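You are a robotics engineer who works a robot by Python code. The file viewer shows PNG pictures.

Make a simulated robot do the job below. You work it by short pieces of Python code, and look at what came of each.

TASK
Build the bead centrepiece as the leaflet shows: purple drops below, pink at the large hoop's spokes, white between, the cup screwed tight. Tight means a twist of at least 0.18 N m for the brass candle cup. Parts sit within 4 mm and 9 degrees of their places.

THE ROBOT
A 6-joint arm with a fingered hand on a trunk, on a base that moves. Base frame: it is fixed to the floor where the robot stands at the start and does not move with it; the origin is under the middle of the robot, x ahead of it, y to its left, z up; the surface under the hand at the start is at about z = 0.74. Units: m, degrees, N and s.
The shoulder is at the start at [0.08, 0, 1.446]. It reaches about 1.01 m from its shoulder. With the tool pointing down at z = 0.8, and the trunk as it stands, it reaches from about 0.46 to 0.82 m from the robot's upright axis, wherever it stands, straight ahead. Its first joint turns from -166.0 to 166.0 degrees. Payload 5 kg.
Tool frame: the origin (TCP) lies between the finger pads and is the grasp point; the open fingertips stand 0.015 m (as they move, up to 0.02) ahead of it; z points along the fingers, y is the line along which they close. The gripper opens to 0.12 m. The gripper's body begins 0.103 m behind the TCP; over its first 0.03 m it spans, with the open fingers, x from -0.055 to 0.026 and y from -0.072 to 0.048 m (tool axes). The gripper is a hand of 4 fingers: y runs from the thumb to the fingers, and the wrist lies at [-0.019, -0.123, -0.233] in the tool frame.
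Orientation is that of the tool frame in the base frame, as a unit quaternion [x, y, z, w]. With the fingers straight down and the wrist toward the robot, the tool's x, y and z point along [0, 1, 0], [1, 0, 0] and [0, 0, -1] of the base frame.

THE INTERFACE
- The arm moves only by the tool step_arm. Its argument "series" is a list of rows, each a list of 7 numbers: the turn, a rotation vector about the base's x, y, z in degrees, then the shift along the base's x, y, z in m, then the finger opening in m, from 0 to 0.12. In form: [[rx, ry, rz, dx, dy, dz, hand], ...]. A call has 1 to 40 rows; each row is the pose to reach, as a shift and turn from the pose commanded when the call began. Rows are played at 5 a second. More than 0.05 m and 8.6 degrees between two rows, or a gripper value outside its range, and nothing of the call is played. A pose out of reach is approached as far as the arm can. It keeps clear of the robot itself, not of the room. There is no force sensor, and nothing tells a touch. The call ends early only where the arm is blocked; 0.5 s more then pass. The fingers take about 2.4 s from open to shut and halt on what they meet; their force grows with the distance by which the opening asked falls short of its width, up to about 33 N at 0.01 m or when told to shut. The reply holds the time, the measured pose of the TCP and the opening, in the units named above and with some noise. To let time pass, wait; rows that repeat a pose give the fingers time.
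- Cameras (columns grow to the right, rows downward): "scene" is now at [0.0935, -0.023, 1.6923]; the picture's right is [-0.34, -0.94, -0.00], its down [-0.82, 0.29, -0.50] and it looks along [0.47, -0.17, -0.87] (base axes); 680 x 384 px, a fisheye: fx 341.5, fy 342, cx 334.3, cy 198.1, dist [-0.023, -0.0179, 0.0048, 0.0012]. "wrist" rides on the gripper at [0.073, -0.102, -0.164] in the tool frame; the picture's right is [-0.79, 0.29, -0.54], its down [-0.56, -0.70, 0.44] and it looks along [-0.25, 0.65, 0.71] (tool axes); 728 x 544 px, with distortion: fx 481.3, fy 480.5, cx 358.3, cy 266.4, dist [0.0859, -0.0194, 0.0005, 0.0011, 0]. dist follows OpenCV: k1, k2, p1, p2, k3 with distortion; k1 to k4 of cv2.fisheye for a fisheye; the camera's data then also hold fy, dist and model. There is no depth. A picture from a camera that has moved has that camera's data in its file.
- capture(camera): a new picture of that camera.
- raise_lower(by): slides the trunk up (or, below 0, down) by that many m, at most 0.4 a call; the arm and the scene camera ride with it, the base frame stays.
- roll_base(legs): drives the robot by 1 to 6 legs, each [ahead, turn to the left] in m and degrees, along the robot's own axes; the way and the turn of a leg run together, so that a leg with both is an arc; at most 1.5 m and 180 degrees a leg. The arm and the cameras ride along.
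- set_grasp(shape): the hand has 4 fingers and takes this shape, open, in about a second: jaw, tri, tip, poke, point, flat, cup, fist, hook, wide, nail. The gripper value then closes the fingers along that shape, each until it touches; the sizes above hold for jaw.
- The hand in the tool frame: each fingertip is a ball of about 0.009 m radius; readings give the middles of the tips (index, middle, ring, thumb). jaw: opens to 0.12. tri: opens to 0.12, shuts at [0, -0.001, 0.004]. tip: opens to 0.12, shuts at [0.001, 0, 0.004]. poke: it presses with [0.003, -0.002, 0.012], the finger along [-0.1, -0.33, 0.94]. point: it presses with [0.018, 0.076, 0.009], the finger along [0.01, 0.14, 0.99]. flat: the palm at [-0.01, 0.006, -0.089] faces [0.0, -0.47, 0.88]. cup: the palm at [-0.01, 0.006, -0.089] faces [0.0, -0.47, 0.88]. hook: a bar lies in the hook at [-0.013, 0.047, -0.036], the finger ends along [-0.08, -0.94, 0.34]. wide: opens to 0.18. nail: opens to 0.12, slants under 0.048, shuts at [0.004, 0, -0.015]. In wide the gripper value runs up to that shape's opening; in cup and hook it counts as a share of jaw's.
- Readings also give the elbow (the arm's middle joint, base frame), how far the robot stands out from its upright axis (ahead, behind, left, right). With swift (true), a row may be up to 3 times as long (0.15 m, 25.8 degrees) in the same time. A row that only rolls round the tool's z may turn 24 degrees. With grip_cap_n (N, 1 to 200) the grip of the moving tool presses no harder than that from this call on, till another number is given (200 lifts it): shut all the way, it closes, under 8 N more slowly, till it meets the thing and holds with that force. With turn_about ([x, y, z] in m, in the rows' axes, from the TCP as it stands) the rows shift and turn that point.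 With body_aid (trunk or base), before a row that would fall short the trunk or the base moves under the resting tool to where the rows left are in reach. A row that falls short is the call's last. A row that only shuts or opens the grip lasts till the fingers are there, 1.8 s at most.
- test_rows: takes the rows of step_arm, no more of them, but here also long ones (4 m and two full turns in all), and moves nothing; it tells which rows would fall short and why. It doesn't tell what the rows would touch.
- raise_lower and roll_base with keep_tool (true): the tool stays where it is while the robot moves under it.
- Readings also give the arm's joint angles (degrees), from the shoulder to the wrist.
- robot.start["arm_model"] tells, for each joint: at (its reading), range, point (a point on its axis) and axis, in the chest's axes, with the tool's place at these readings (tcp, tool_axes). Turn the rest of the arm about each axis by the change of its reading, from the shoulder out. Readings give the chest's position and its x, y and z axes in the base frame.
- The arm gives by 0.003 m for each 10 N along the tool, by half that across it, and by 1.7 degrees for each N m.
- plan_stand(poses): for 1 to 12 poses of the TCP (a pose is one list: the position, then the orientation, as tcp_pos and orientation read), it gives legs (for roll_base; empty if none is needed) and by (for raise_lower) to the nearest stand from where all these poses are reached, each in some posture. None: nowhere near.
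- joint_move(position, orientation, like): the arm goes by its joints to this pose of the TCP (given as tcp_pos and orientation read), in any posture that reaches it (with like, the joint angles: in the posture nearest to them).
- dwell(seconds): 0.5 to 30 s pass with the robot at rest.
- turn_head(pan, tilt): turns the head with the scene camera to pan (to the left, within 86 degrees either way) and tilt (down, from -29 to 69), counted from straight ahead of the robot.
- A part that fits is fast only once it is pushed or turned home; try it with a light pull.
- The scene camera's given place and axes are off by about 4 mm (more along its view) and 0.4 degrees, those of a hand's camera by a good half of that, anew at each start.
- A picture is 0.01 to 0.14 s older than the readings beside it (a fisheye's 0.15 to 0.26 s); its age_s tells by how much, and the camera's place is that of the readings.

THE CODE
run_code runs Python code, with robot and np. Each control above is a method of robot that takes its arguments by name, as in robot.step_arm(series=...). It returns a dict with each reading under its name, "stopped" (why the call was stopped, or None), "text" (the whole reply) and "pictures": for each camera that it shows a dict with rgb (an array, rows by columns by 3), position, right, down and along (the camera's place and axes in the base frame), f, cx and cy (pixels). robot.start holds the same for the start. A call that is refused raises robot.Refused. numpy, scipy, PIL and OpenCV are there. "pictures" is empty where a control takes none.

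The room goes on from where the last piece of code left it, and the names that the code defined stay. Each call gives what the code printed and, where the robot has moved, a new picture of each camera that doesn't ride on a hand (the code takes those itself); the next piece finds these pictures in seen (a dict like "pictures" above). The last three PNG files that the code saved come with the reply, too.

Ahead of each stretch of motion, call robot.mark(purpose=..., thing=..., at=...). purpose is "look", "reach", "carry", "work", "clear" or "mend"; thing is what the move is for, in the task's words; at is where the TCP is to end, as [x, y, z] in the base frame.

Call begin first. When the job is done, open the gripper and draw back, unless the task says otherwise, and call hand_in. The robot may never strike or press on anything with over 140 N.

Request:
begin()

```text
The code runs in /workdir/runs/start0.
time_s: 0.0
tcp_pos: [0.5232, -0.4865, 1.002]
orientation: [0.707, 0.707, 0.0, 0.0]
grip_width: 0.1194
shape: jaw
fingertips: [[0.0076, 0.0677, 0.0044], [-0.0141, 0.0691, 0.0051], [-0.0359, 0.0687, 0.0004], [0.0004, -0.0695, 0.0021]]
joint angles: [57.7, 36.0, 0.0, 76.8, 30.5, -90.7, -51.2]
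elbow: [0.2253, -0.2292, 1.1397]
trunk travel left (down, up): [-0.725, 0.115]
robot x, y, heading: [-0.0007, 0.0015, -0.2]
stands out: [0.615, 0.296, 0.338, 0.561]
chest position: [-0.0006, -0.0015, 1.4458]
chest axes: [[1.0, 0.0, -0.0001], [0.0, 1.0, 0.0002], [0.0001, -0.0002, 1.0]]
head pan, tilt: [-19.7, 60.0]
at 0 s; pictures: scene
```

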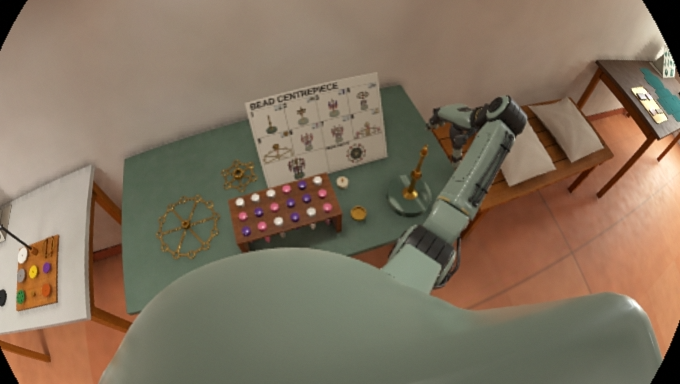

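```python
import json
from PIL import Image
s=robot.start
for k,v in s.items():
    if k!='pictures': print(k, v)
print({k:{kk:(vv if kk!='rgb' else vv.shape) for kk,vv in v.items()} for k,v in s['pictures'].items()})
im=Image.fromarray(s['pictures']['scene']['rgb'])
im.crop((110,50,470,290)).resize((1440,960),Image.LANCZOS).save('a.png')
r=robot.capture(camera='wrist')
print({k:{kk:(vv if kk!='rgb' else vv.shape) for kk,vv in v.items()} for k,v in r['pictures'].items()})
Image.fromarray(r['pictures']['wrist']['rgb']).save('w.png')
```

```text
stopped None
text time_s: 0.0
tcp_pos: [0.5232, -0.4865, 1.002]
orientation: [0.707, 0.707, 0.0, 0.0]
grip_width: 0.1194
shape: jaw
fingertips: [[0.0076, 0.0677, 0.0044], [-0.0141, 0.0691, 0.0051], [-0.0359, 0.0687, 0.0004], [0.0004, -0.0695, 0.0021]]
joint angles: [57.7, 36.0, 0.0, 76.8, 30.5, -90.7, -51.2]
elbow: [0.2253, -0.2292, 1.1397]
trunk travel left (down, up): [-0.725, 0.115]
robot x, y, heading: [-0.0007, 0.0015, -0.2]
stands out: [0.615, 0.296, 0.338, 0.561]
chest position: [-0.0006, -0.0015, 1.4458]
chest axes: [[1.0, 0.0, -0.0001], [0.0, 1.0, 0.0002], [0.0001, -0.0002, 1.0]]
head pan, tilt: [-19.7, 60.0]
time_s 0.0
tcp_pos [0.5232, -0.4865, 1.002]
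orientation [0.707, 0.707, 0.0, 0.0]
grip_width 0.1194
shape jaw
fingertips [[0.0076, 0.0677, 0.0044], [-0.0141, 0.0691, 0.0051], [-0.0359, 0.0687, 0.0004], [0.0004, -0.0695, 0.0021]]
joint angles [57.7, 36.0, 0.0, 76.8, 30.5, -90.7, -51.2]
elbow [0.2253, -0.2292, 1.1397]
trunk travel left (down, up) [-0.725, 0.115]
robot x, y, heading [-0.0007, 0.0015, -0.2]
stands out [0.615, 0.296, 0.338, 0.561]
chest position [-0.0006, -0.0015, 1.4458]
chest axes [[1.0, 0.0, -0.0001], [0.0, 1.0, 0.0002], [0.0001, -0.0002, 1.0]]
head pan, tilt [-19.7, 60.0]
arm_model {'at': [57.66, 35.98, 0.0, 76.8, 30.53, -90.7, -51.17], 'range': [[-164.0, 164.0], [-66.0, 124.0], [0.0, 0.0], [2.0, 147.0], [-164.0, 164.0], [-115.0, 115.0], [-172.0, 172.0]], 'point': [[0.0799, 0.0003, 0.1051], [0.0799, 0.0003, 0.0001], [0.1183, -0.0604, -0.0987], [0.2247, -0.2284, -0.3066], [0.2863, -0.3257, -0.3001], [0.4003, -0.5057, -0.2106], [0.4424, -0.5058, -0.2665]], 'axis': [[0.0001, -0.0002, -1.0], [-0.8448, -0.535, 0.0], [0.0, 0.0, 0.0], [-0.8448, -0.535, 0.0], [0.4933, -0.7789, 0.3874], [-0.6225, -0.6271, -0.4683], [0.6016, -0.0006, -0.7988]], 'slides': [False, False, False, False, False, False, False], 'tcp': [0.5232, -0.4865, -0.4436], 'tool_axes': [[0.0003, 1.0, -0.0005], [1.0, -0.0003, -0.0003], [-0.0003, -0.0005, -1.0]]}
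{'scene': {'position': array([ 0.0935, -0.023 ,  1.6923]), 'right': array([-3.364e-01, -9.417e-01, -1.000e-04]), 'down': array([-0.8152,  0.2913, -0.5005]), 'along': array([ 0.4714, -0.1683, -0.8657]), 'f': 341.5, 'cx': 334.3, 'cy': 198.1, 'fy': 342.0, 'dist': array([-0.023 , -0.0179,  0.0048,  0.0012]), 'model': 'fisheye', 'age_s': 0.182, 'rgb': (384, 680, 3)}, 'wrist': {'position': array([ 0.4208, -0.4134,  1.1658]), 'right': array([ 0.2882, -0.7888,  0.5428]), 'down': array([-0.6994, -0.5606, -0.4434]), 'along': array([ 0.654 , -0.2519, -0.7133]), 'f': 481.3, 'cx': 358.3, 'cy': 266.4, 'fy': 480.5, 'dist': array([ 0.0859, -0.0194,  0.0005,  0.0011,  0.    ]), 'model': 'radial', 'age_s': 0.035, 'rgb': (544, 728, 3)}}
{'wrist': {'position': array([ 0.4208, -0.4134,  1.1658]), 'right': array([ 0.2882, -0.7888,  0.5428]), 'down': array([-0.6994, -0.5606, -0.4434]), 'along': array([ 0.654 , -0.2519, -0.7133]), 'f': 481.3, 'cx': 358.3, 'cy': 266.4, 'fy': 480.5, 'dist': array([ 0.0859, -0.0194,  0.0005,  0.0011,  0.    ]), 'model': 'radial', 'age_s': 0.035, 'rgb': (544, 728, 3)}}
at 0 s; pictures: a.png, w.png
```

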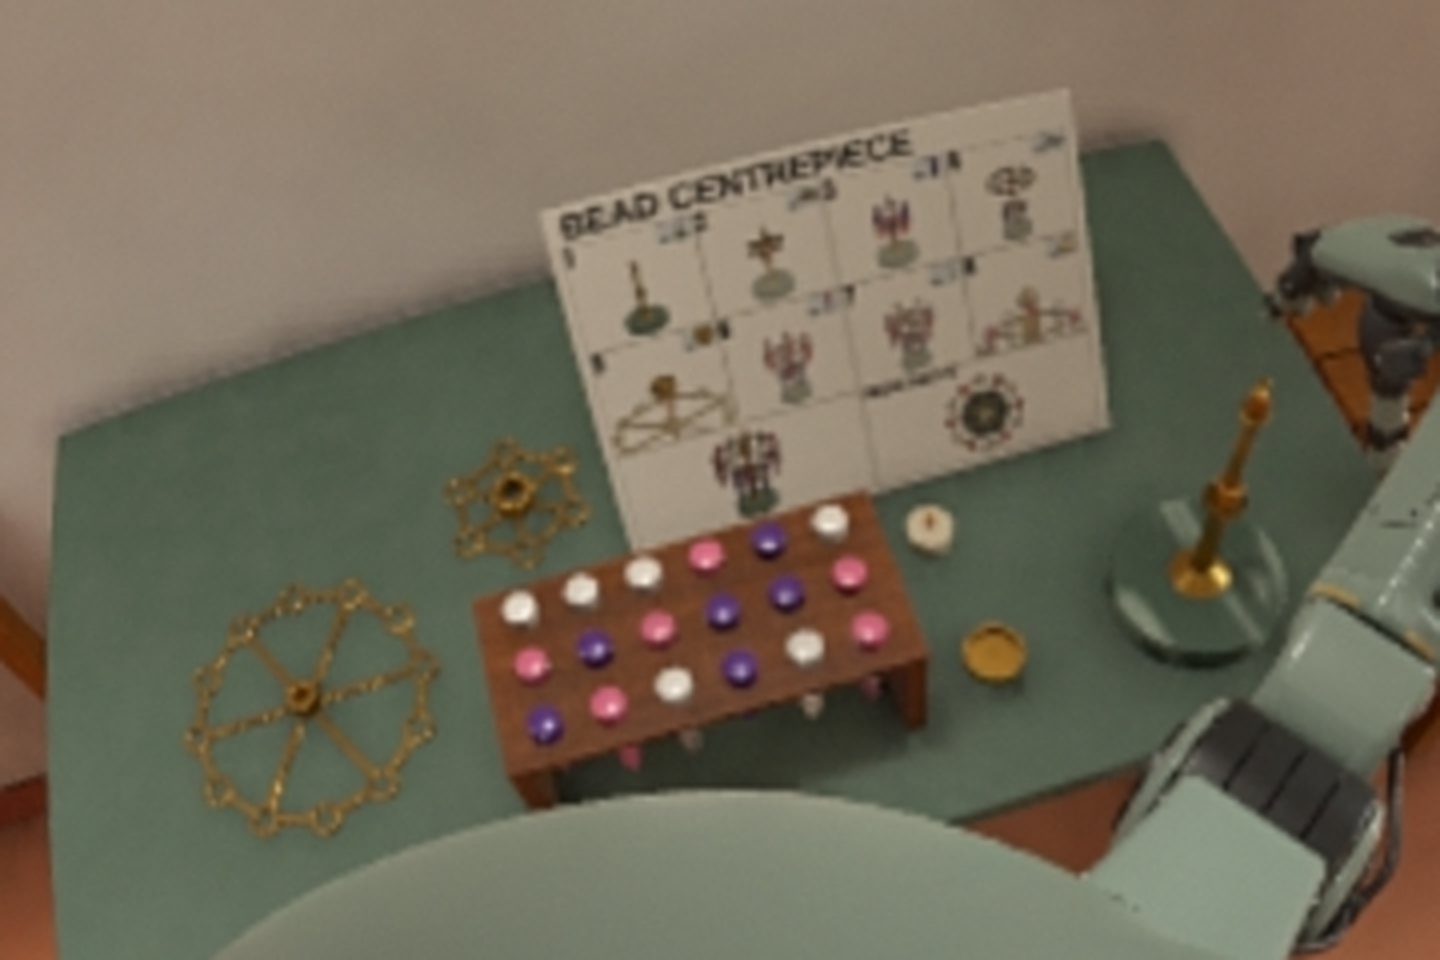

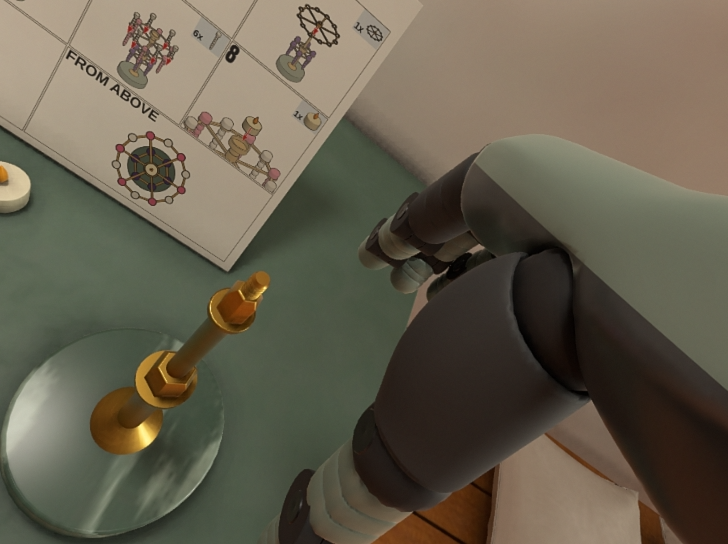

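```python
import cv2, time
from scipy.spatial.transform import Rotation as Rot
np.set_printoptions(precision=4, suppress=True, linewidth=150)
def cap(cam,n=1):
    ps=[robot.capture(camera=cam) for _ in range(n)]
    p=dict(ps[-1]['pictures'][cam])
    p['rgb']=np.mean([q['pictures'][cam]['rgb'].astype(float) for q in ps],0).round().astype(np.uint8)
    for k in ('position','right','down','along'):
        p[k]=np.mean([np.array(q['pictures'][cam][k]) for q in ps],0)
    p['rd']={k:v for k,v in ps[-1].items() if k not in('pictures','text')}
    return p
def KD(p):
    return np.array([[p['f'],0,p['cx']],[0,p.get('fy',p['f']),p['cy']],[0,0,1.]]),np.array(p['dist'],float)
def RM(p): return np.array([p['right'],p['down'],p['along']]).T
def proj(p,X):
    X=np.atleast_2d(np.array(X,float)); c=(X-p['position'])@RM(p); K,D=KD(p)
    if p['model']=='fisheye':
        r=np.hypot(c[:,0],c[:,1]); th=np.arctan2(r,c[:,2]); td=th*(1+D[0]*th**2+D[1]*th**4+D[2]*th**6+D[3]*th**8)
        s=td/np.maximum(r,1e-12); x=c[:,0]*s;y=c[:,1]*s
    else:
        a=c[:,0]/c[:,2];b=c[:,1]/c[:,2];r2=a*a+b*b;k=1+D[0]*r2+D[1]*r2*r2+D[4]*r2**3
        x=a*k+2*D[2]*a*b+D[3]*(r2+2*a*a);y=b*k+D[2]*(r2+2*b*b)+2*D[3]*a*b
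    return np.stack([K[0,0]*x+K[0,2],K[1,1]*y+K[1,2]],1)
def ray(p,uv):
    uv=np.atleast_2d(np.array(uv,float)).reshape(-1,1,2);K,D=KD(p)
    n=(cv2.fisheye.undistortPoints(uv,K,D) if p['model']=='fisheye' else cv2.undistortPoints(uv,K,D)).reshape(-1,2)
    d=np.c_[n,np.ones(len(n))]@RM(p).T
    return d/np.linalg.norm(d,axis=1,keepdims=True)
def hit(p,uv,z):
    d=ray(p,uv);t=(z-p['position'][2])/d[:,2];return p['position']+d*t[:,None]
def tri(obs):
    A=np.zeros((3,3));b=np.zeros(3)
    for p,uv in obs:
        d=ray(p,uv)[0];M=np.eye(3)-np.outer(d,d);A+=M;b+=M@p['position']
    X=np.linalg.solve(A,b)
    return X,[ (proj(p,X)[0]-uv).round(1) for p,uv in obs]
def zoom(p,box,s,name,pts=None,grid=True):
    rgb=p['rgb'] if isinstance(p,dict) else p
    x0,y0,x1,y1=box
    im=np.array(Image.fromarray(rgb).crop(box).resize((int((x1-x0)*s),int((y1-y0)*s)),Image.BICUBIC)).copy()
    if grid:
        st=10 if s>=5 else (20 if s>=3 else 50)
        for x in range((x0//st+1)*st,x1,st):
            X=int((x-x0+.5)*s);cv2.line(im,(X,0),(X,8),(255,255,0),1);cv2.putText(im,str(x),(X-12,20),0,.4,(255,255,0),1)
        for y in range((y0//st+1)*st,y1,st):
            Y=int((y-y0+.5)*s);cv2.line(im,(0,Y),(8,Y),(255,255,0),1);cv2.putText(im,str(y),(10,Y+4),0,.4,(255,255,0),1)
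    if pts is not None:
        for u,v in pts:
            if np.isfinite(u) and abs(u)<5000 and abs(v)<5000: cv2.circle(im,(int(round((u-x0+.5)*s*16)),int(round((v-y0+.5)*s*16))),20,(0,255,255),-1,cv2.LINE_AA,4)
    if name: Image.fromarray(im).save(name)
    return im
def ortho(p,c,half,z,res=0.0005):
    n=int(2*half/res);g=(np.arange(n)-n/2+.5)*res
    X=np.stack([c[0]-g[:,None]+0*g[None,:],c[1]-g[None,:]+0*g[:,None],np.full((n,n),z)],-1)
    uv=proj(p,X.reshape(-1,3)).reshape(n,n,2).astype(np.float32)
    return cv2.remap(p['rgb'],uv[...,0],uv[...,1],cv2.INTER_CUBIC)
S0=cap('scene',12);W0=cap('wrist',8)
zoom(S0,(235,65,400,195),8,'a.png')
zoom(W0,(0,0,420,280),3.4,'b.png')
zoom(W0,(0,250,300,544),4,'c.png')
print(S0['rd'])
```

```text
{'stopped': None, 'taken': ''}
at 0 s; pictures: a.png, b.png, c.png
```

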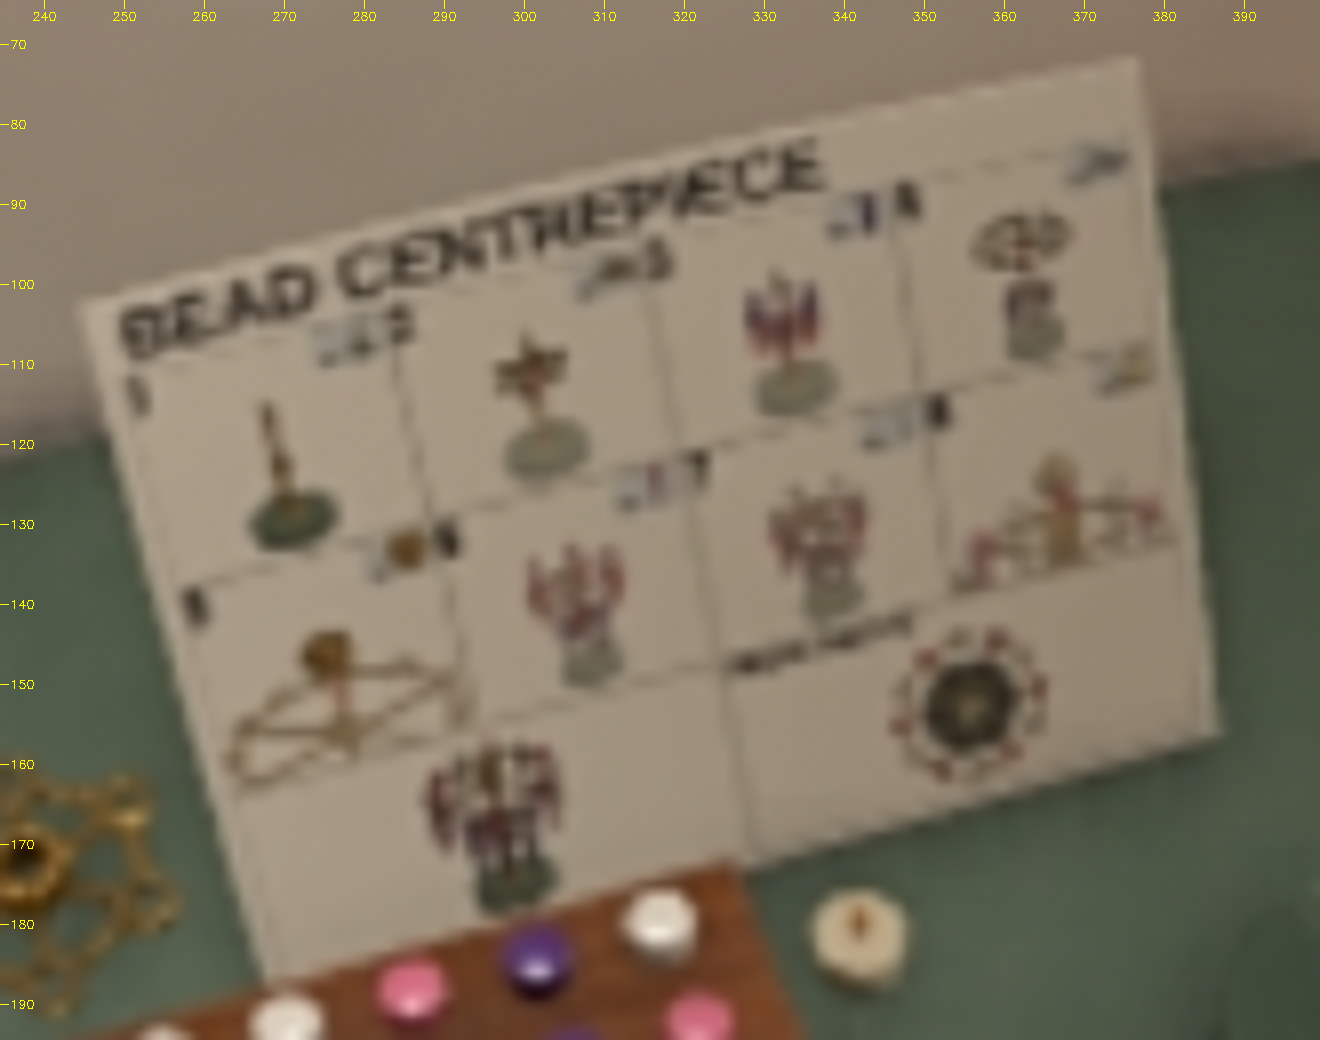

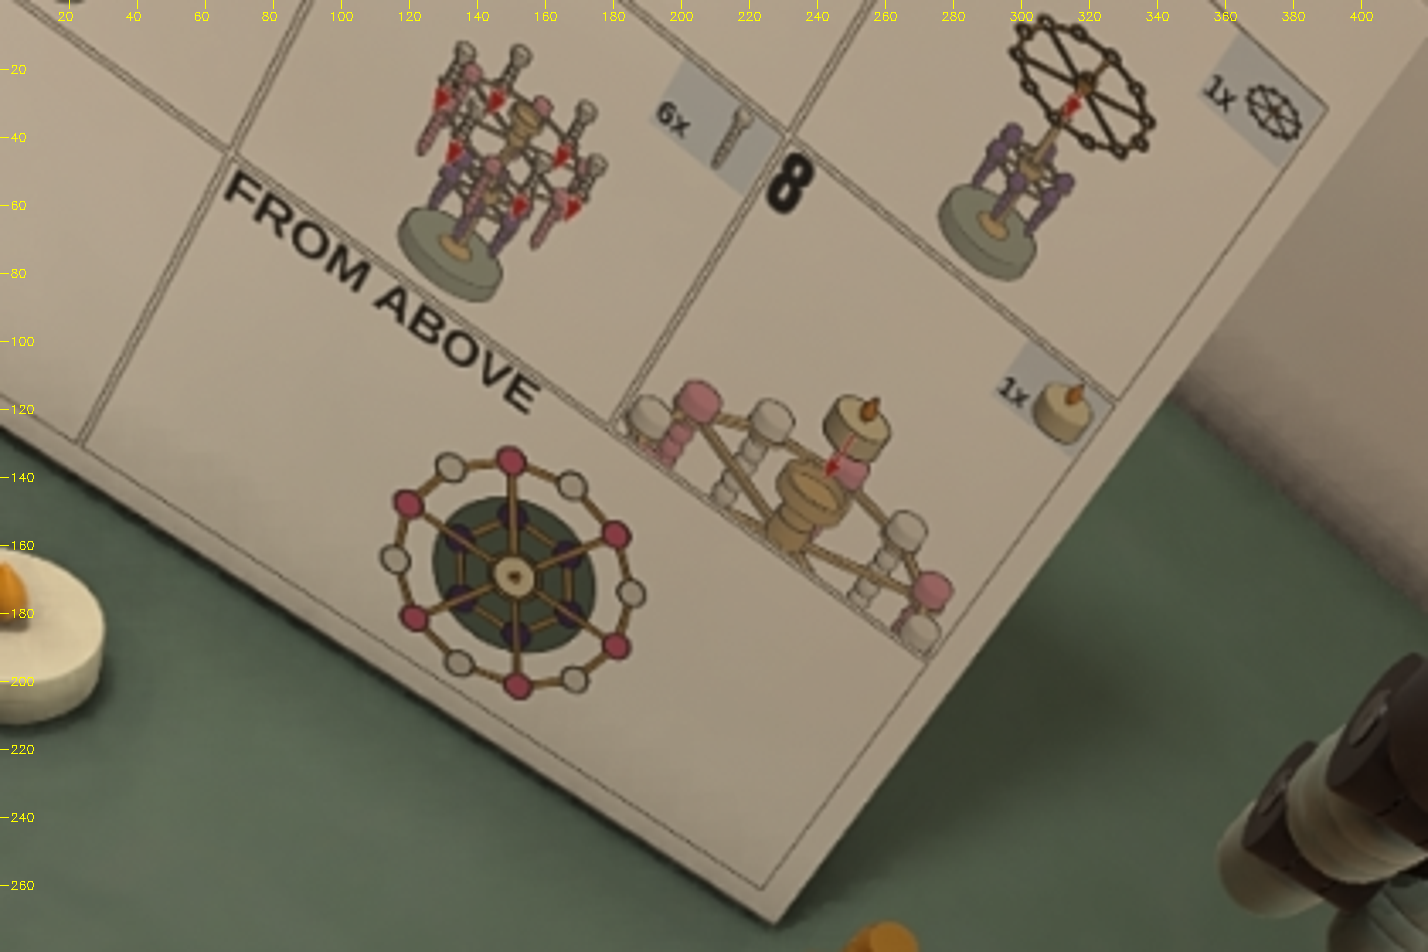

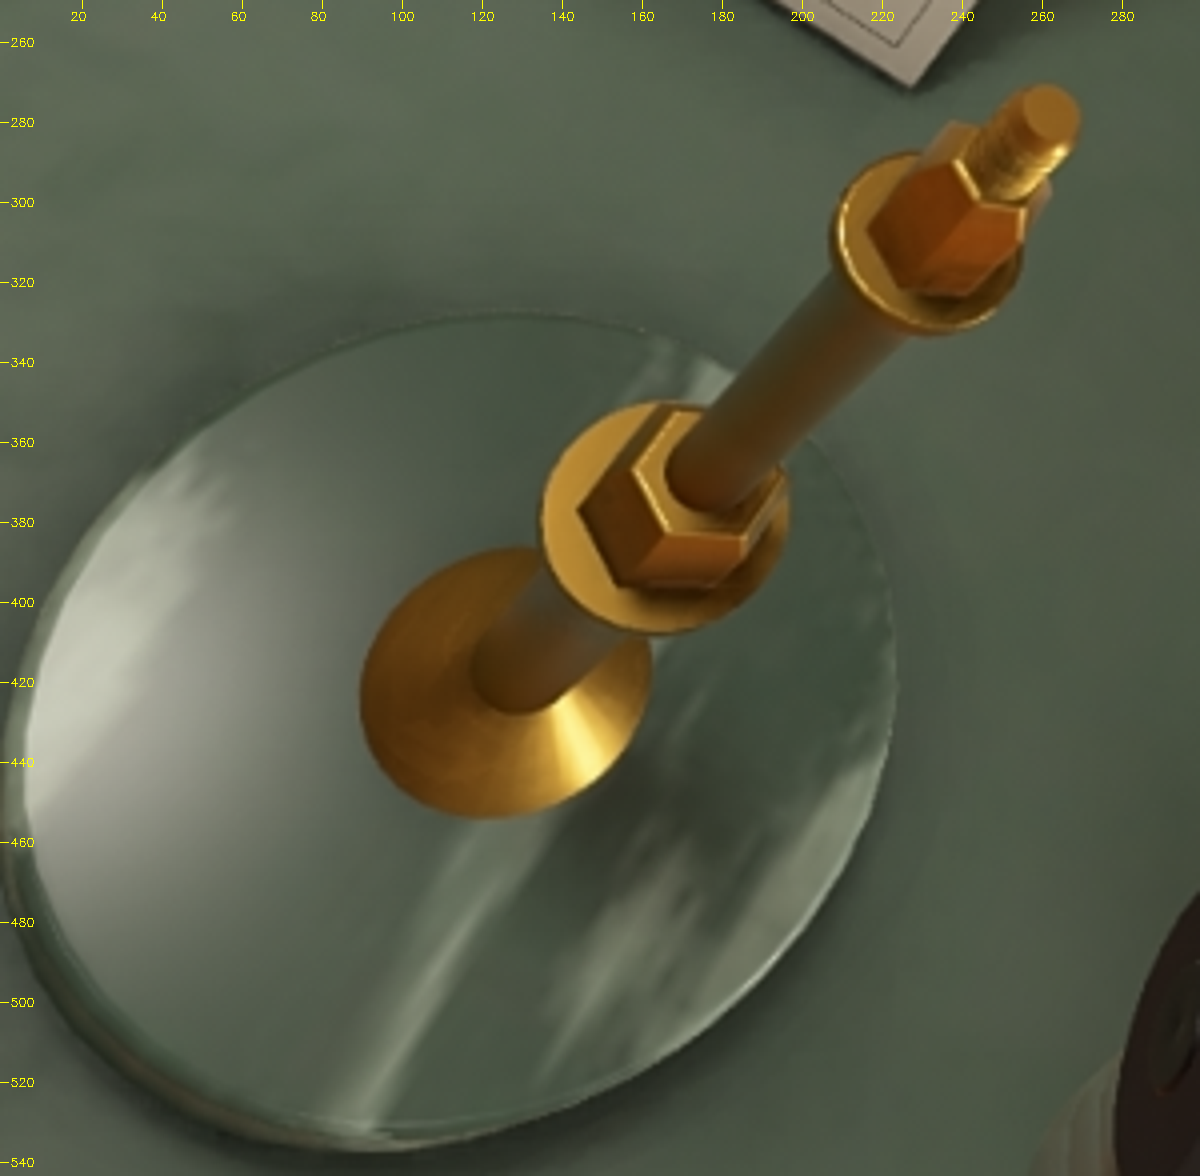

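```python
zoom(S0,(150,150,270,270),10,'a.png')
zoom(S0,(220,165,380,260),9,'b.png')
zoom(S0,(370,130,450,230),11,'c.png')
```

```text
at 0 s; pictures: a.png, b.png, c.png
```

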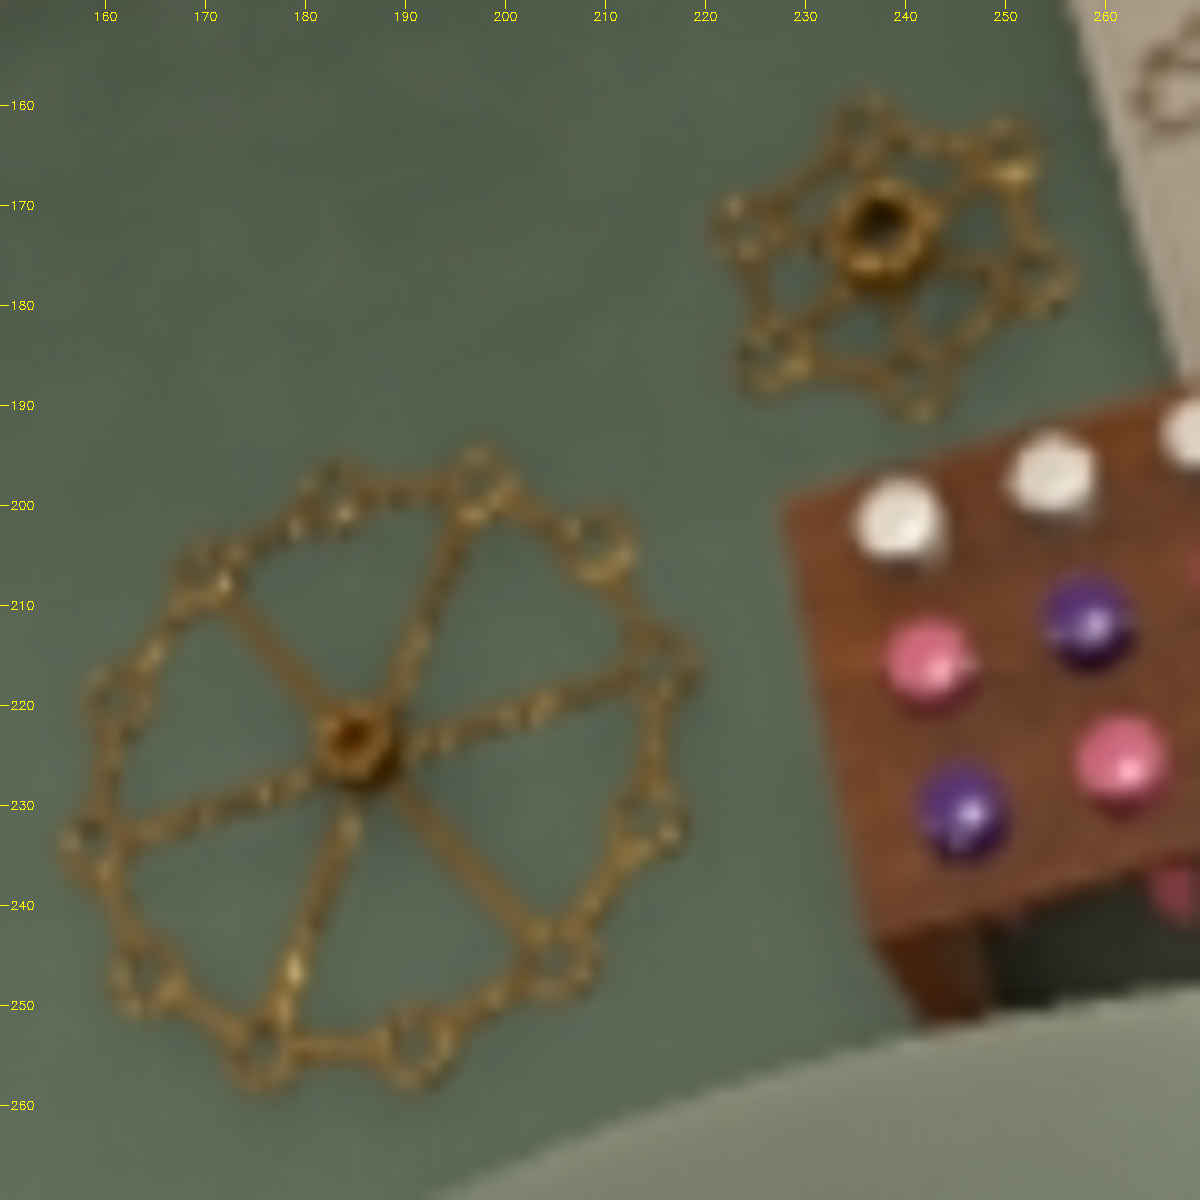

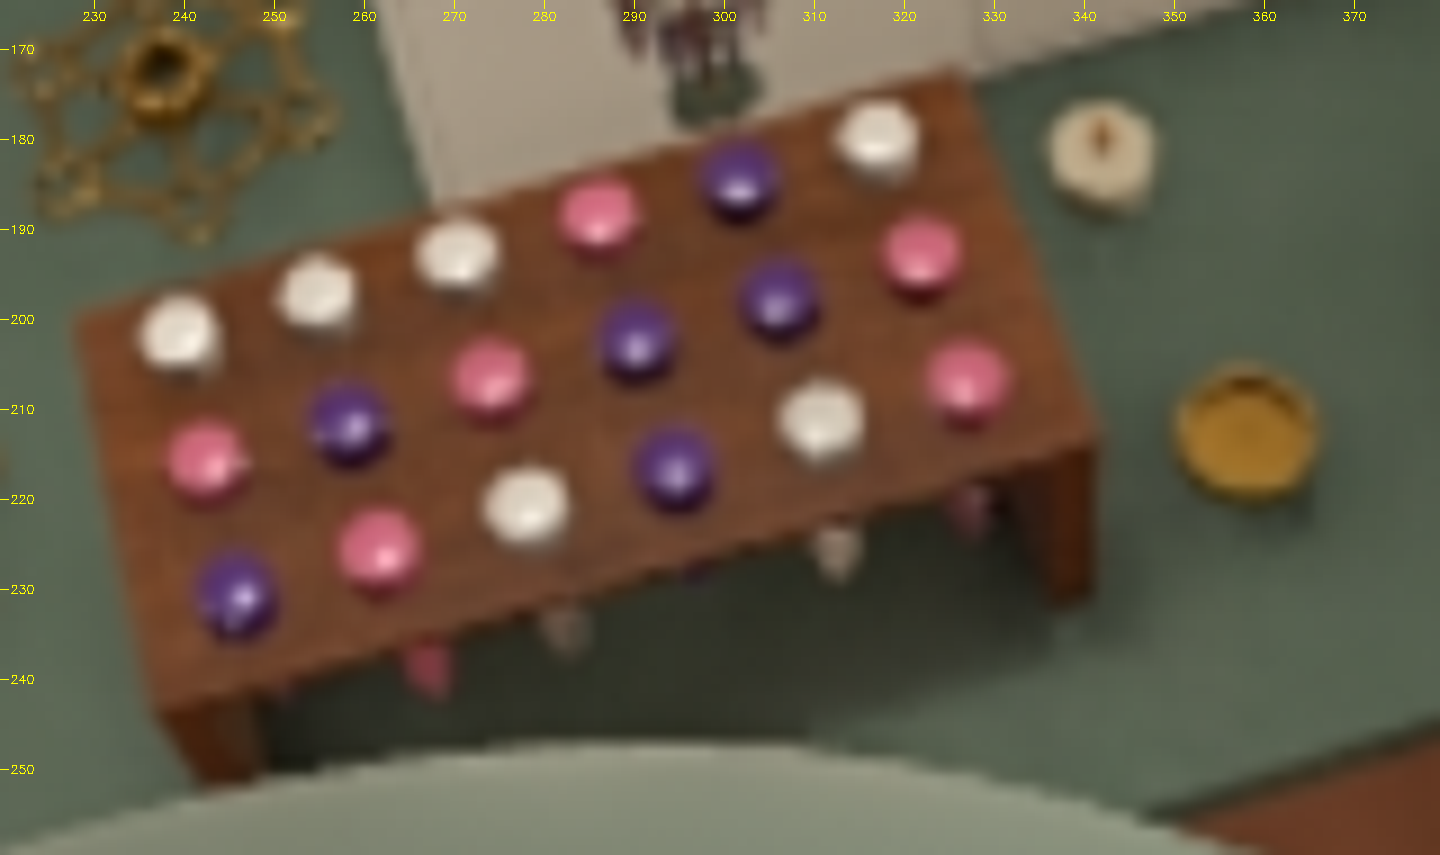

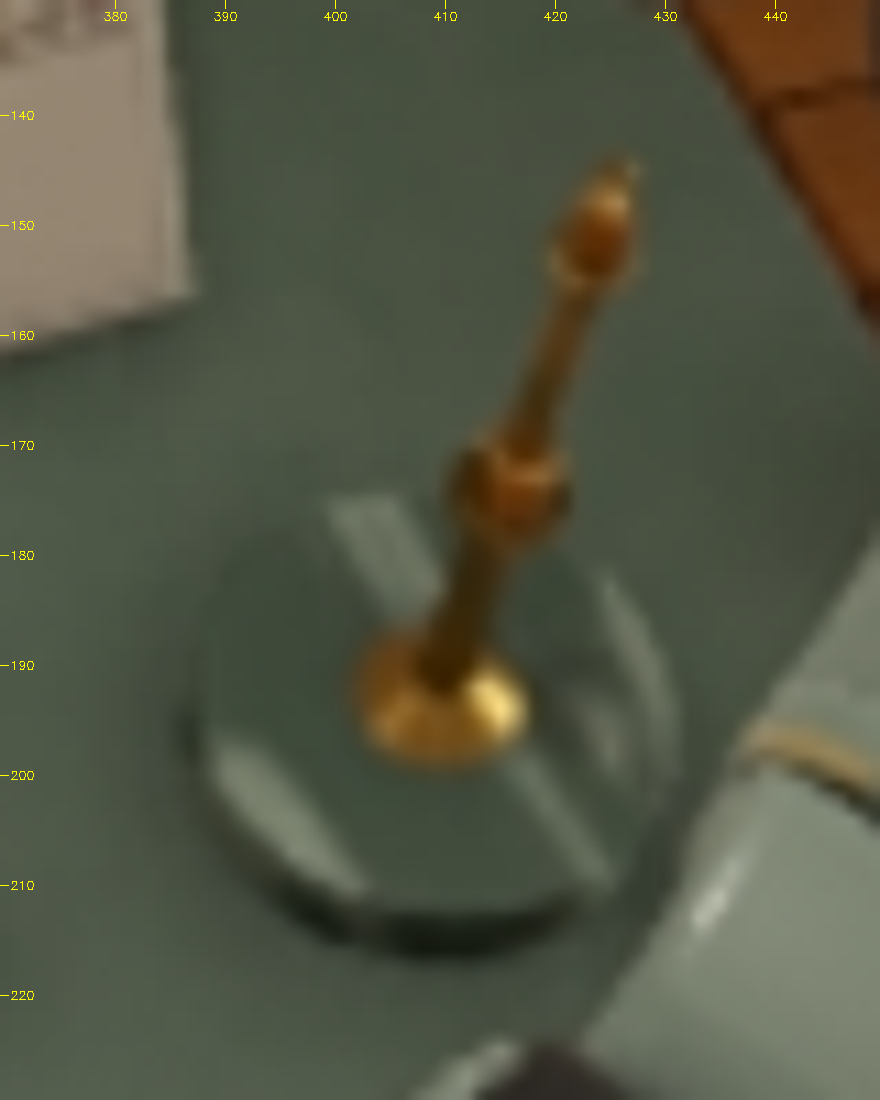

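```python
print('post top',tri([(S0,(425.5,145.3)),(W0,(262.3,277.5))]))
print('upper collar',tri([(S0,(423.5,152.3)),(W0,(231.5,309.5))]))
print('lower collar',tri([(S0,(415.8,174.5)),(W0,(165.5,378.5))]))
print('cone base',tri([(S0,(409.5,193)),(W0,(125.7,420))]))
print('leaflet corner',tri([(S0,(387.2,156.3)),(W0,(227.5,271.5))]))
print('flame',tri([(S0,(342,178.5)),(W0,(1,167))]))
for n,uv,z in [('small',(238,174.5),.745),('large',(187,225.5),.745),('cup',(358,212.5),.775),('candle',(342,181),.755)]:
    print(n,hit(S0,uv,z))
sm=[(236,162),(250,164.5),(253.5,177.5),(241,188),(226.5,185.5),(224,172.3)]
print(hit(S0,sm,.745), hit(S0,sm,.745).mean(0))
lg=[(197.5,198),(209.5,204),(216,216),(214.5,231.5),(205,246),(191,254.5),(176,255),(164,247.5),(159,234.5),(161.5,219.5),(170.5,207),(183,199)]
L=hit(S0,lg,.745);print(L,L.mean(0),np.linalg.norm(L-L.mean(0),axis=1))
print('rack leg',tri([(S0,(341.5,213))]) if 0 else '', hit(S0,[(340.5,231.5),(242,251.5)],.74))
for z in(.82,.84,.86): print(z,hit(S0,[(341.7,213),(237,243.5),(227.5,199.5),(326.5,171.7)],z))
print('table corners',hit(S0,[(124,159),(401,85),(127,315),(350,255)],.74))
print('leaflet',hit(S0,[(387.2,156.3),(329,173)],.74))
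```

```text
post top (array([ 0.5315, -0.4338,  1.0115]), [array([0.2, 0.9]), array([ 4. , -4.7])])
upper collar (array([ 0.5277, -0.4325,  0.986 ]), [array([0.4, 1. ]), array([ 3.4, -5.9])])
lower collar (array([ 0.5275, -0.4319,  0.882 ]), [array([0.4, 0.5]), array([ 1. , -3.4])])
cone base (array([ 0.5267, -0.4318,  0.7793]), [array([0.3, 0.3]), array([ 0.4, -2. ])])
leaflet corner (array([ 0.6982, -0.435 ,  0.7504]), [array([0.3, 1. ]), array([ 2.2, -2.8])])
flame (array([ 0.6507, -0.2491,  0.7742]), [array([0.2, 0.7]), array([ 2.1, -2.5])])
small [[0.8094 0.0738 0.745 ]]
large [[0.6743 0.2832 0.745 ]]
cup [[ 0.5213 -0.2521  0.775 ]]
candle [[ 0.6561 -0.2506  0.755 ]]
[[0.8653 0.071  0.745 ]
 [0.8358 0.0245 0.745 ]
 [0.7776 0.024  0.745 ]
 [0.7514 0.0743 0.745 ]
 [0.7792 0.1215 0.745 ]
 [0.837  0.121  0.745 ]] [0.8077 0.0727 0.745 ]
[[0.7664 0.2312 0.745 ]
 [0.7279 0.1922 0.745 ]
 [0.6755 0.1775 0.745 ]
 [0.6221 0.1925 0.745 ]
 [0.5826 0.2331 0.745 ]
 [0.5684 0.2851 0.745 ]
 [0.5821 0.3376 0.745 ]
 [0.6212 0.3777 0.745 ]
 [0.6743 0.3912 0.745 ]
 [0.7283 0.3758 0.745 ]
 [0.7659 0.3361 0.745 ]
 [0.7814 0.2852 0.745 ]] [0.6747 0.2846 0.745 ] [0.1061 0.1067 0.1071 0.106  0.1055 0.1063 0.1066 0.1073 0.1066 0.1058 0.1048 0.1068]
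rack leg  [[ 0.4947 -0.1863  0.74  ]
 [ 0.5298  0.1205  0.74  ]]
0.82 [[ 0.5147 -0.196   0.82  ]
 [ 0.5215  0.117   0.82  ]
 [ 0.6735  0.1159  0.82  ]
 [ 0.6654 -0.2016  0.82  ]]
0.84 [[ 0.505  -0.192   0.84  ]
 [ 0.5117  0.1138  0.84  ]
 [ 0.6602  0.1128  0.84  ]
 [ 0.6523 -0.1975  0.84  ]]
0.86 [[ 0.4954 -0.1881  0.86  ]
 [ 0.5019  0.1106  0.86  ]
 [ 0.6469  0.1096  0.86  ]
 [ 0.6392 -0.1934  0.86  ]]
table corners [[ 1.0761  0.5412  0.74  ]
 [ 1.0403 -0.6632  0.74  ]
 [ 0.4299  0.5575  0.74  ]
 [ 0.413  -0.1865  0.74  ]]
leaflet [[ 0.7092 -0.4405  0.74  ]
 [ 0.71   -0.2241  0.74  ]]
at 0 s; pictures: none, as the robot has not moved
```

```python
from scipy.optimize import least_squares
AM=robot.start['arm_model']
q0=np.array(AM['at']);PT=np.array(AM['point']);AX=np.array(AM['axis']);RG=np.array(AM['range'])
TA=np.array(AM['tool_axes']).T;TC=np.array(AM['tcp'])
JI=[0,1,3,4,5,6]
CH=np.array(robot.start['chest position'])
def fk(q,ch=None,full=False):
    ch=CH if ch is None else ch
    R=np.eye(3);t=np.zeros(3);pts={}
    for i in JI:
        pts[i]=R@PT[i]+t+ch
        Ri=Rot.from_rotvec(AX[i]/np.linalg.norm(AX[i])*np.radians(q[i]-q0[i])).as_matrix()
        t=t+R@(PT[i]-Ri@PT[i]);R=R@Ri
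    if full: return R@TC+t+ch,R@TA,pts
    return R@TC+t+ch,R@TA
def ik(p,R,qi=None,ch=None):
    qi=q0 if qi is None else np.array(qi,float)
    def f(x):
        q=np.zeros(7);q[JI]=x;pp,RR=fk(q,ch)
        return np.r_[(pp-p)*100,Rot.from_matrix(RR@R.T).as_rotvec()*20]
    r=least_squares(f,np.clip(qi[JI],RG[JI,0]+.01,RG[JI,1]-.01),bounds=(RG[JI,0],RG[JI,1]),x_scale=30)
    q=np.zeros(7);q[JI]=r.x
    return q,np.linalg.norm(r.fun)
RD=np.array([[0,1,0],[1,0,0],[0,0,-1.]]).T
def ori(yaw,lean=0,pitch=0):
    # yaw: heading of tool y; lean>0: the hand's body leans to the tool's +x; pitch>0: body leans to -y (wrist side)
    return Rot.from_euler('z',yaw,degrees=True).as_matrix()@RD@Rot.from_euler('y',-lean,degrees=True).as_matrix()@Rot.from_euler('x',-pitch,degrees=True).as_matrix()
print(ori(0,20)@[0,0,-1], ori(0,0,20)@[0,0,-1])
def scan(p,lean,dz=0,ys=range(-180,181,15)):
    out={}
    for sgn in(1,-1):
        q=q0.copy()
        for y in sorted([y for y in ys if (y+30)*sgn>=0],key=lambda y:abs(y+30)):
            qq,e=ik(np.array(p),ori(y,lean),q,CH+[0,0,dz])
            if e<0.05: q=qq;out[y]=qq
    return out
for nm,p in [('post low',(.528,-.432,.9)),('post high',(.528,-.432,1.1)),('cup on',(.528,-.432,1.025)),('small',(.808,.073,.755)),('large',(.675,.285,.755)),('rack',(.57,-.04,.875)),('rack hi',(.57,-.04,1.0))]:
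    for lean in (-30,0,25):
        for dz in (0,):
            o=scan(p,lean,dz);print(nm,lean,dz,sorted(o))
```

```text
[0.     0.342  0.9397] [-0.342   0.      0.9397]
post low -30 0 [-180, -165, -150, -135, -120, -105, -90, -75, -60, -45, -30, -15, 0]
post low 0 0 [-165, -150, -135, -120, -105, -90, -75, -60, -45, -30, -15, 0, 15, 30, 45, 60]
post low 25 0 [-105, -90, -75, -60, -45, -30, -15, 0, 15, 30, 45, 60, 75, 90]
post high -30 0 [-150, -135, -120, -105, -90, -75, -60, -45, -30, -15, 0, 15, 30]
post high 0 0 [-105, -90, -75, -60, -45, -30, -15, 0, 15, 30]
post high 25 0 [-90, -75, -60, -45, -30, -15, 0, 15, 30, 45, 60]
cup on -30 0 [-165, -150, -135, -120, -105, -90, -75, -60, -45, -30, -15, 0, 15]
cup on 0 0 [-120, -105, -90, -75, -60, -45, -30, -15, 0, 15, 30, 45, 60, 90]
cup on 25 0 [-105, -90, -75, -60, -45, -30, -15, 0, 15, 30, 45, 60, 75]
small -30 0 [-45, -30]
small 0 0 []
small 25 0 []
large -30 0 [-60, -45, -30, -15, 0, 15]
large 0 0 [-30, -15, 0, 15, 30, 45, 60]
large 25 0 [15, 30, 45, 60, 75, 90, 105]
rack -30 0 [-135, -120, -105, -90, -75, -60, -45, -30, -15, 0, 15, 30, 45, 60, 75, 90, 165]
rack 0 0 [-105, -90, -75, -60, -45, -30, -15, 0, 15, 30, 45, 60, 75, 90, 105]
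rack 25 0 [-75, -60, -45, -30, -15, 0, 15, 30, 45, 60, 75, 90, 105, 120]
rack hi -30 0 [-105, -90, -75, -60, -45, -30, -15, 0, 15, 30, 45]
rack hi 0 0 [-75, -60, -45, -30, -15, 0, 15, 30, 45, 60]
rack hi 25 0 [-45, -30, -15, 0, 15, 30, 45, 60, 75, 90]
at 0 s; pictures: none, as the robot has not moved
```

```python
def zp(pts,box,s): return np.array(pts,float)/s-.5+np.array(box[:2])
lo=zp([(636,470),(668,531),(745,538),(783,477),(677,410)],(0,250),4)
up=zp([(958,162),(977,202),(1023,205),(1050,190)],(0,250),4)
for nm,uv,z in(('lo',lo,.896),('up',up,1.0),('lob',zp([(578,510),(613,585),(710,590)],(0,250),4),.882),('upb',zp([(866,229),(895,288),(965,296)],(0,250),4),.986)):
    P=hit(W0,uv,z);d=np.diff(P,axis=0);print(nm,P,np.linalg.norm(d,axis=1),np.degrees(np.arctan2(d[:,1],d[:,0]))%60)
for dz in(0,-.05,-.1,-.15):
    print(dz,sorted(scan((.808,.073,.757),-30,dz)),sorted(scan((.528,-.432,1.04),-30,dz)))
zoom(W0,(130,260,290,420),7,'a.png')
```

```text
lo [[ 0.5239 -0.4252  0.896 ]
 [ 0.5189 -0.4331  0.896 ]
 [ 0.523  -0.4422  0.896 ]
 [ 0.5328 -0.4423  0.896 ]
 [ 0.5337 -0.4252  0.896 ]] [0.0093 0.01   0.0098 0.0171] [57.8623 54.072  59.864  27.1616]
up [[ 0.5255 -0.4296  1.    ]
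 [ 0.5228 -0.4332  1.    ]
 [ 0.5254 -0.4372  1.    ]
 [ 0.5285 -0.4388  1.    ]] [0.0045 0.0048 0.0036] [53.327   2.0294 33.3878]
lob [[ 0.5208 -0.4225  0.882 ]
 [ 0.5143 -0.432   0.882 ]
 [ 0.5198 -0.4434  0.882 ]] [0.0115 0.0127] [55.759  55.4727]
upb [[ 0.5218 -0.4266  0.986 ]
 [ 0.5179 -0.4322  0.986 ]
 [ 0.5212 -0.4387  0.986 ]] [0.0068 0.0073] [54.8033 57.3004]
0 [-60, -45, -30] [-150, -135, -120, -105, -90, -75, -60, -45, -30, -15, 0, 15]
-0.05 [-75, -60, -45, -30, -15] [-150, -135, -120, -105, -90, -75, -60, -45, -30, -15, 0, 15, 30]
-0.1 [-90, -75, -60, -45, -30, -15, 0] [-135, -120, -105, -90, -75, -60, -45, -30, -15, 0]
-0.15 [-90, -75, -60, -45, -30, -15, 0, 15] [-135, -120, -105, -90, -75, -60, -45, -30, -15, 0]
at 0 s; pictures: a.png
```

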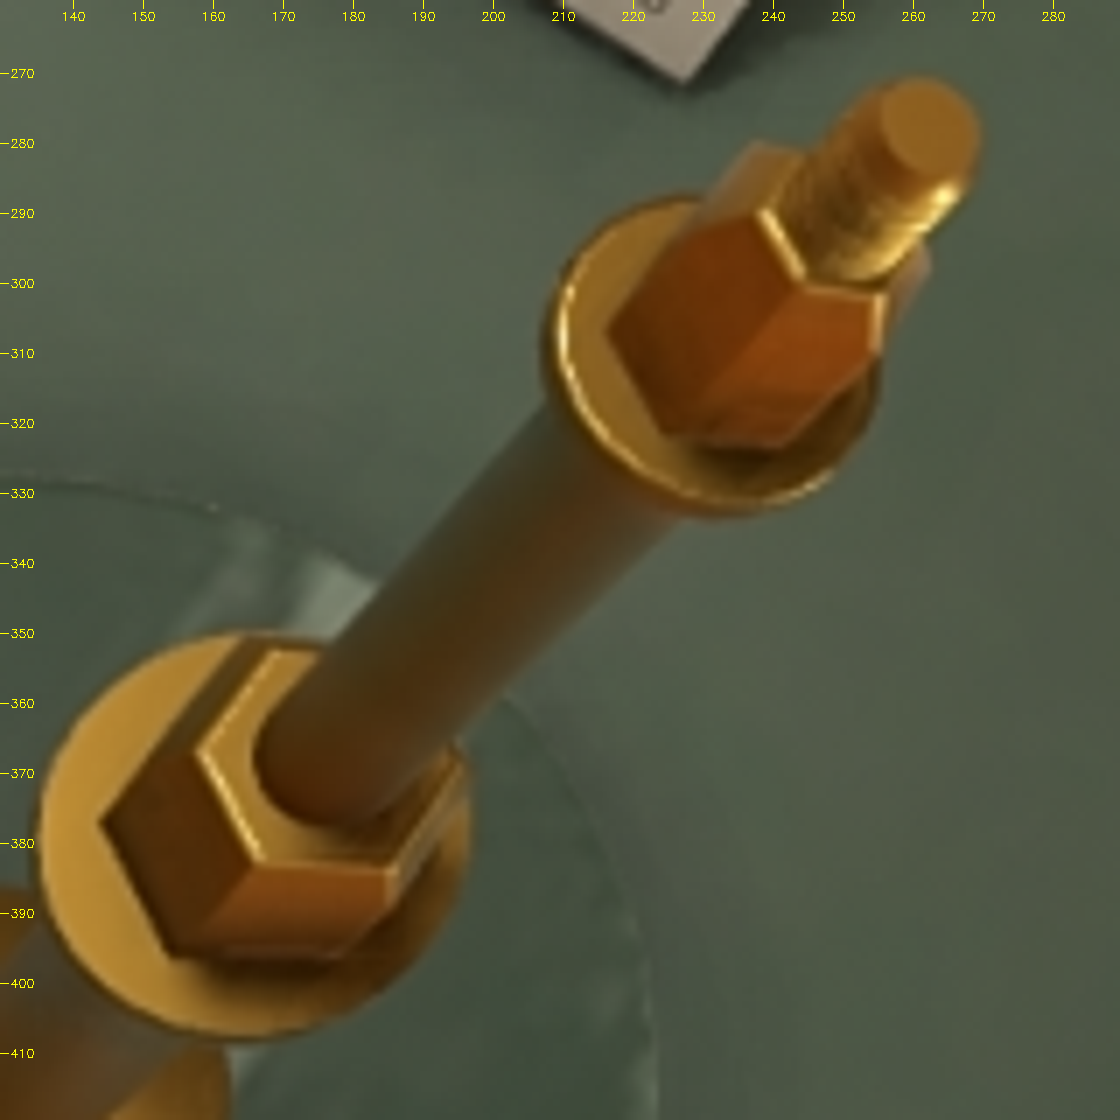

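```python
ps=[robot.capture(camera='wrist')['pictures']['wrist'] for _ in range(12)]
print(np.array([p['position'] for p in ps]).std(0)*1000, np.degrees(np.array([p['along'] for p in ps]).std(0)))
print(np.array([p['position'] for p in ps])[:4])
def hity(p,uv,y):
    d=ray(p,uv);t=(y-p['position'][1])/d[:,1];return p['position']+d*t[:,None]
print(hity(S0,[(377,72),(387.2,156.3)],-.437), hity(W0,[(422,4),(227.5,271.5)],-.437))
print(tri([(S0,(377,72)),(W0,(422.5,4))]))
for z in(.95,1.0,1.02,1.05): print(z,hit(S0,[(244,102.5),(377,72)],z))
zoom(W0,(330,0,500,200),5,'a.png')
```

```text
[0. 0. 0.] [0. 0. 0.]
[[ 0.4208 -0.4134  1.1658]
 [ 0.4208 -0.4134  1.1658]
 [ 0.4208 -0.4134  1.1658]
 [ 0.4208 -0.4134  1.1658]]
[[ 0.8521 -0.437   1.0097]
 [ 0.704  -0.437   0.748 ]] [[ 0.8815 -0.437   0.9897]
 [ 0.722  -0.437   0.7078]]
(array([ 0.8581, -0.4384,  1.0014]), [array([-0.6,  0.8]), array([ 4. , -0.6])])
0.95 [[ 0.9273 -0.0139  0.95  ]
 [ 0.9184 -0.4732  0.95  ]]
1.0 [[ 0.8711 -0.0145  1.    ]
 [ 0.8628 -0.4429  1.    ]]
1.02 [[ 0.8486 -0.0147  1.02  ]
 [ 0.8406 -0.4308  1.02  ]]
1.05 [[ 0.815  -0.0151  1.05  ]
 [ 0.8073 -0.4126  1.05  ]]
at 0 s; pictures: a.png
```

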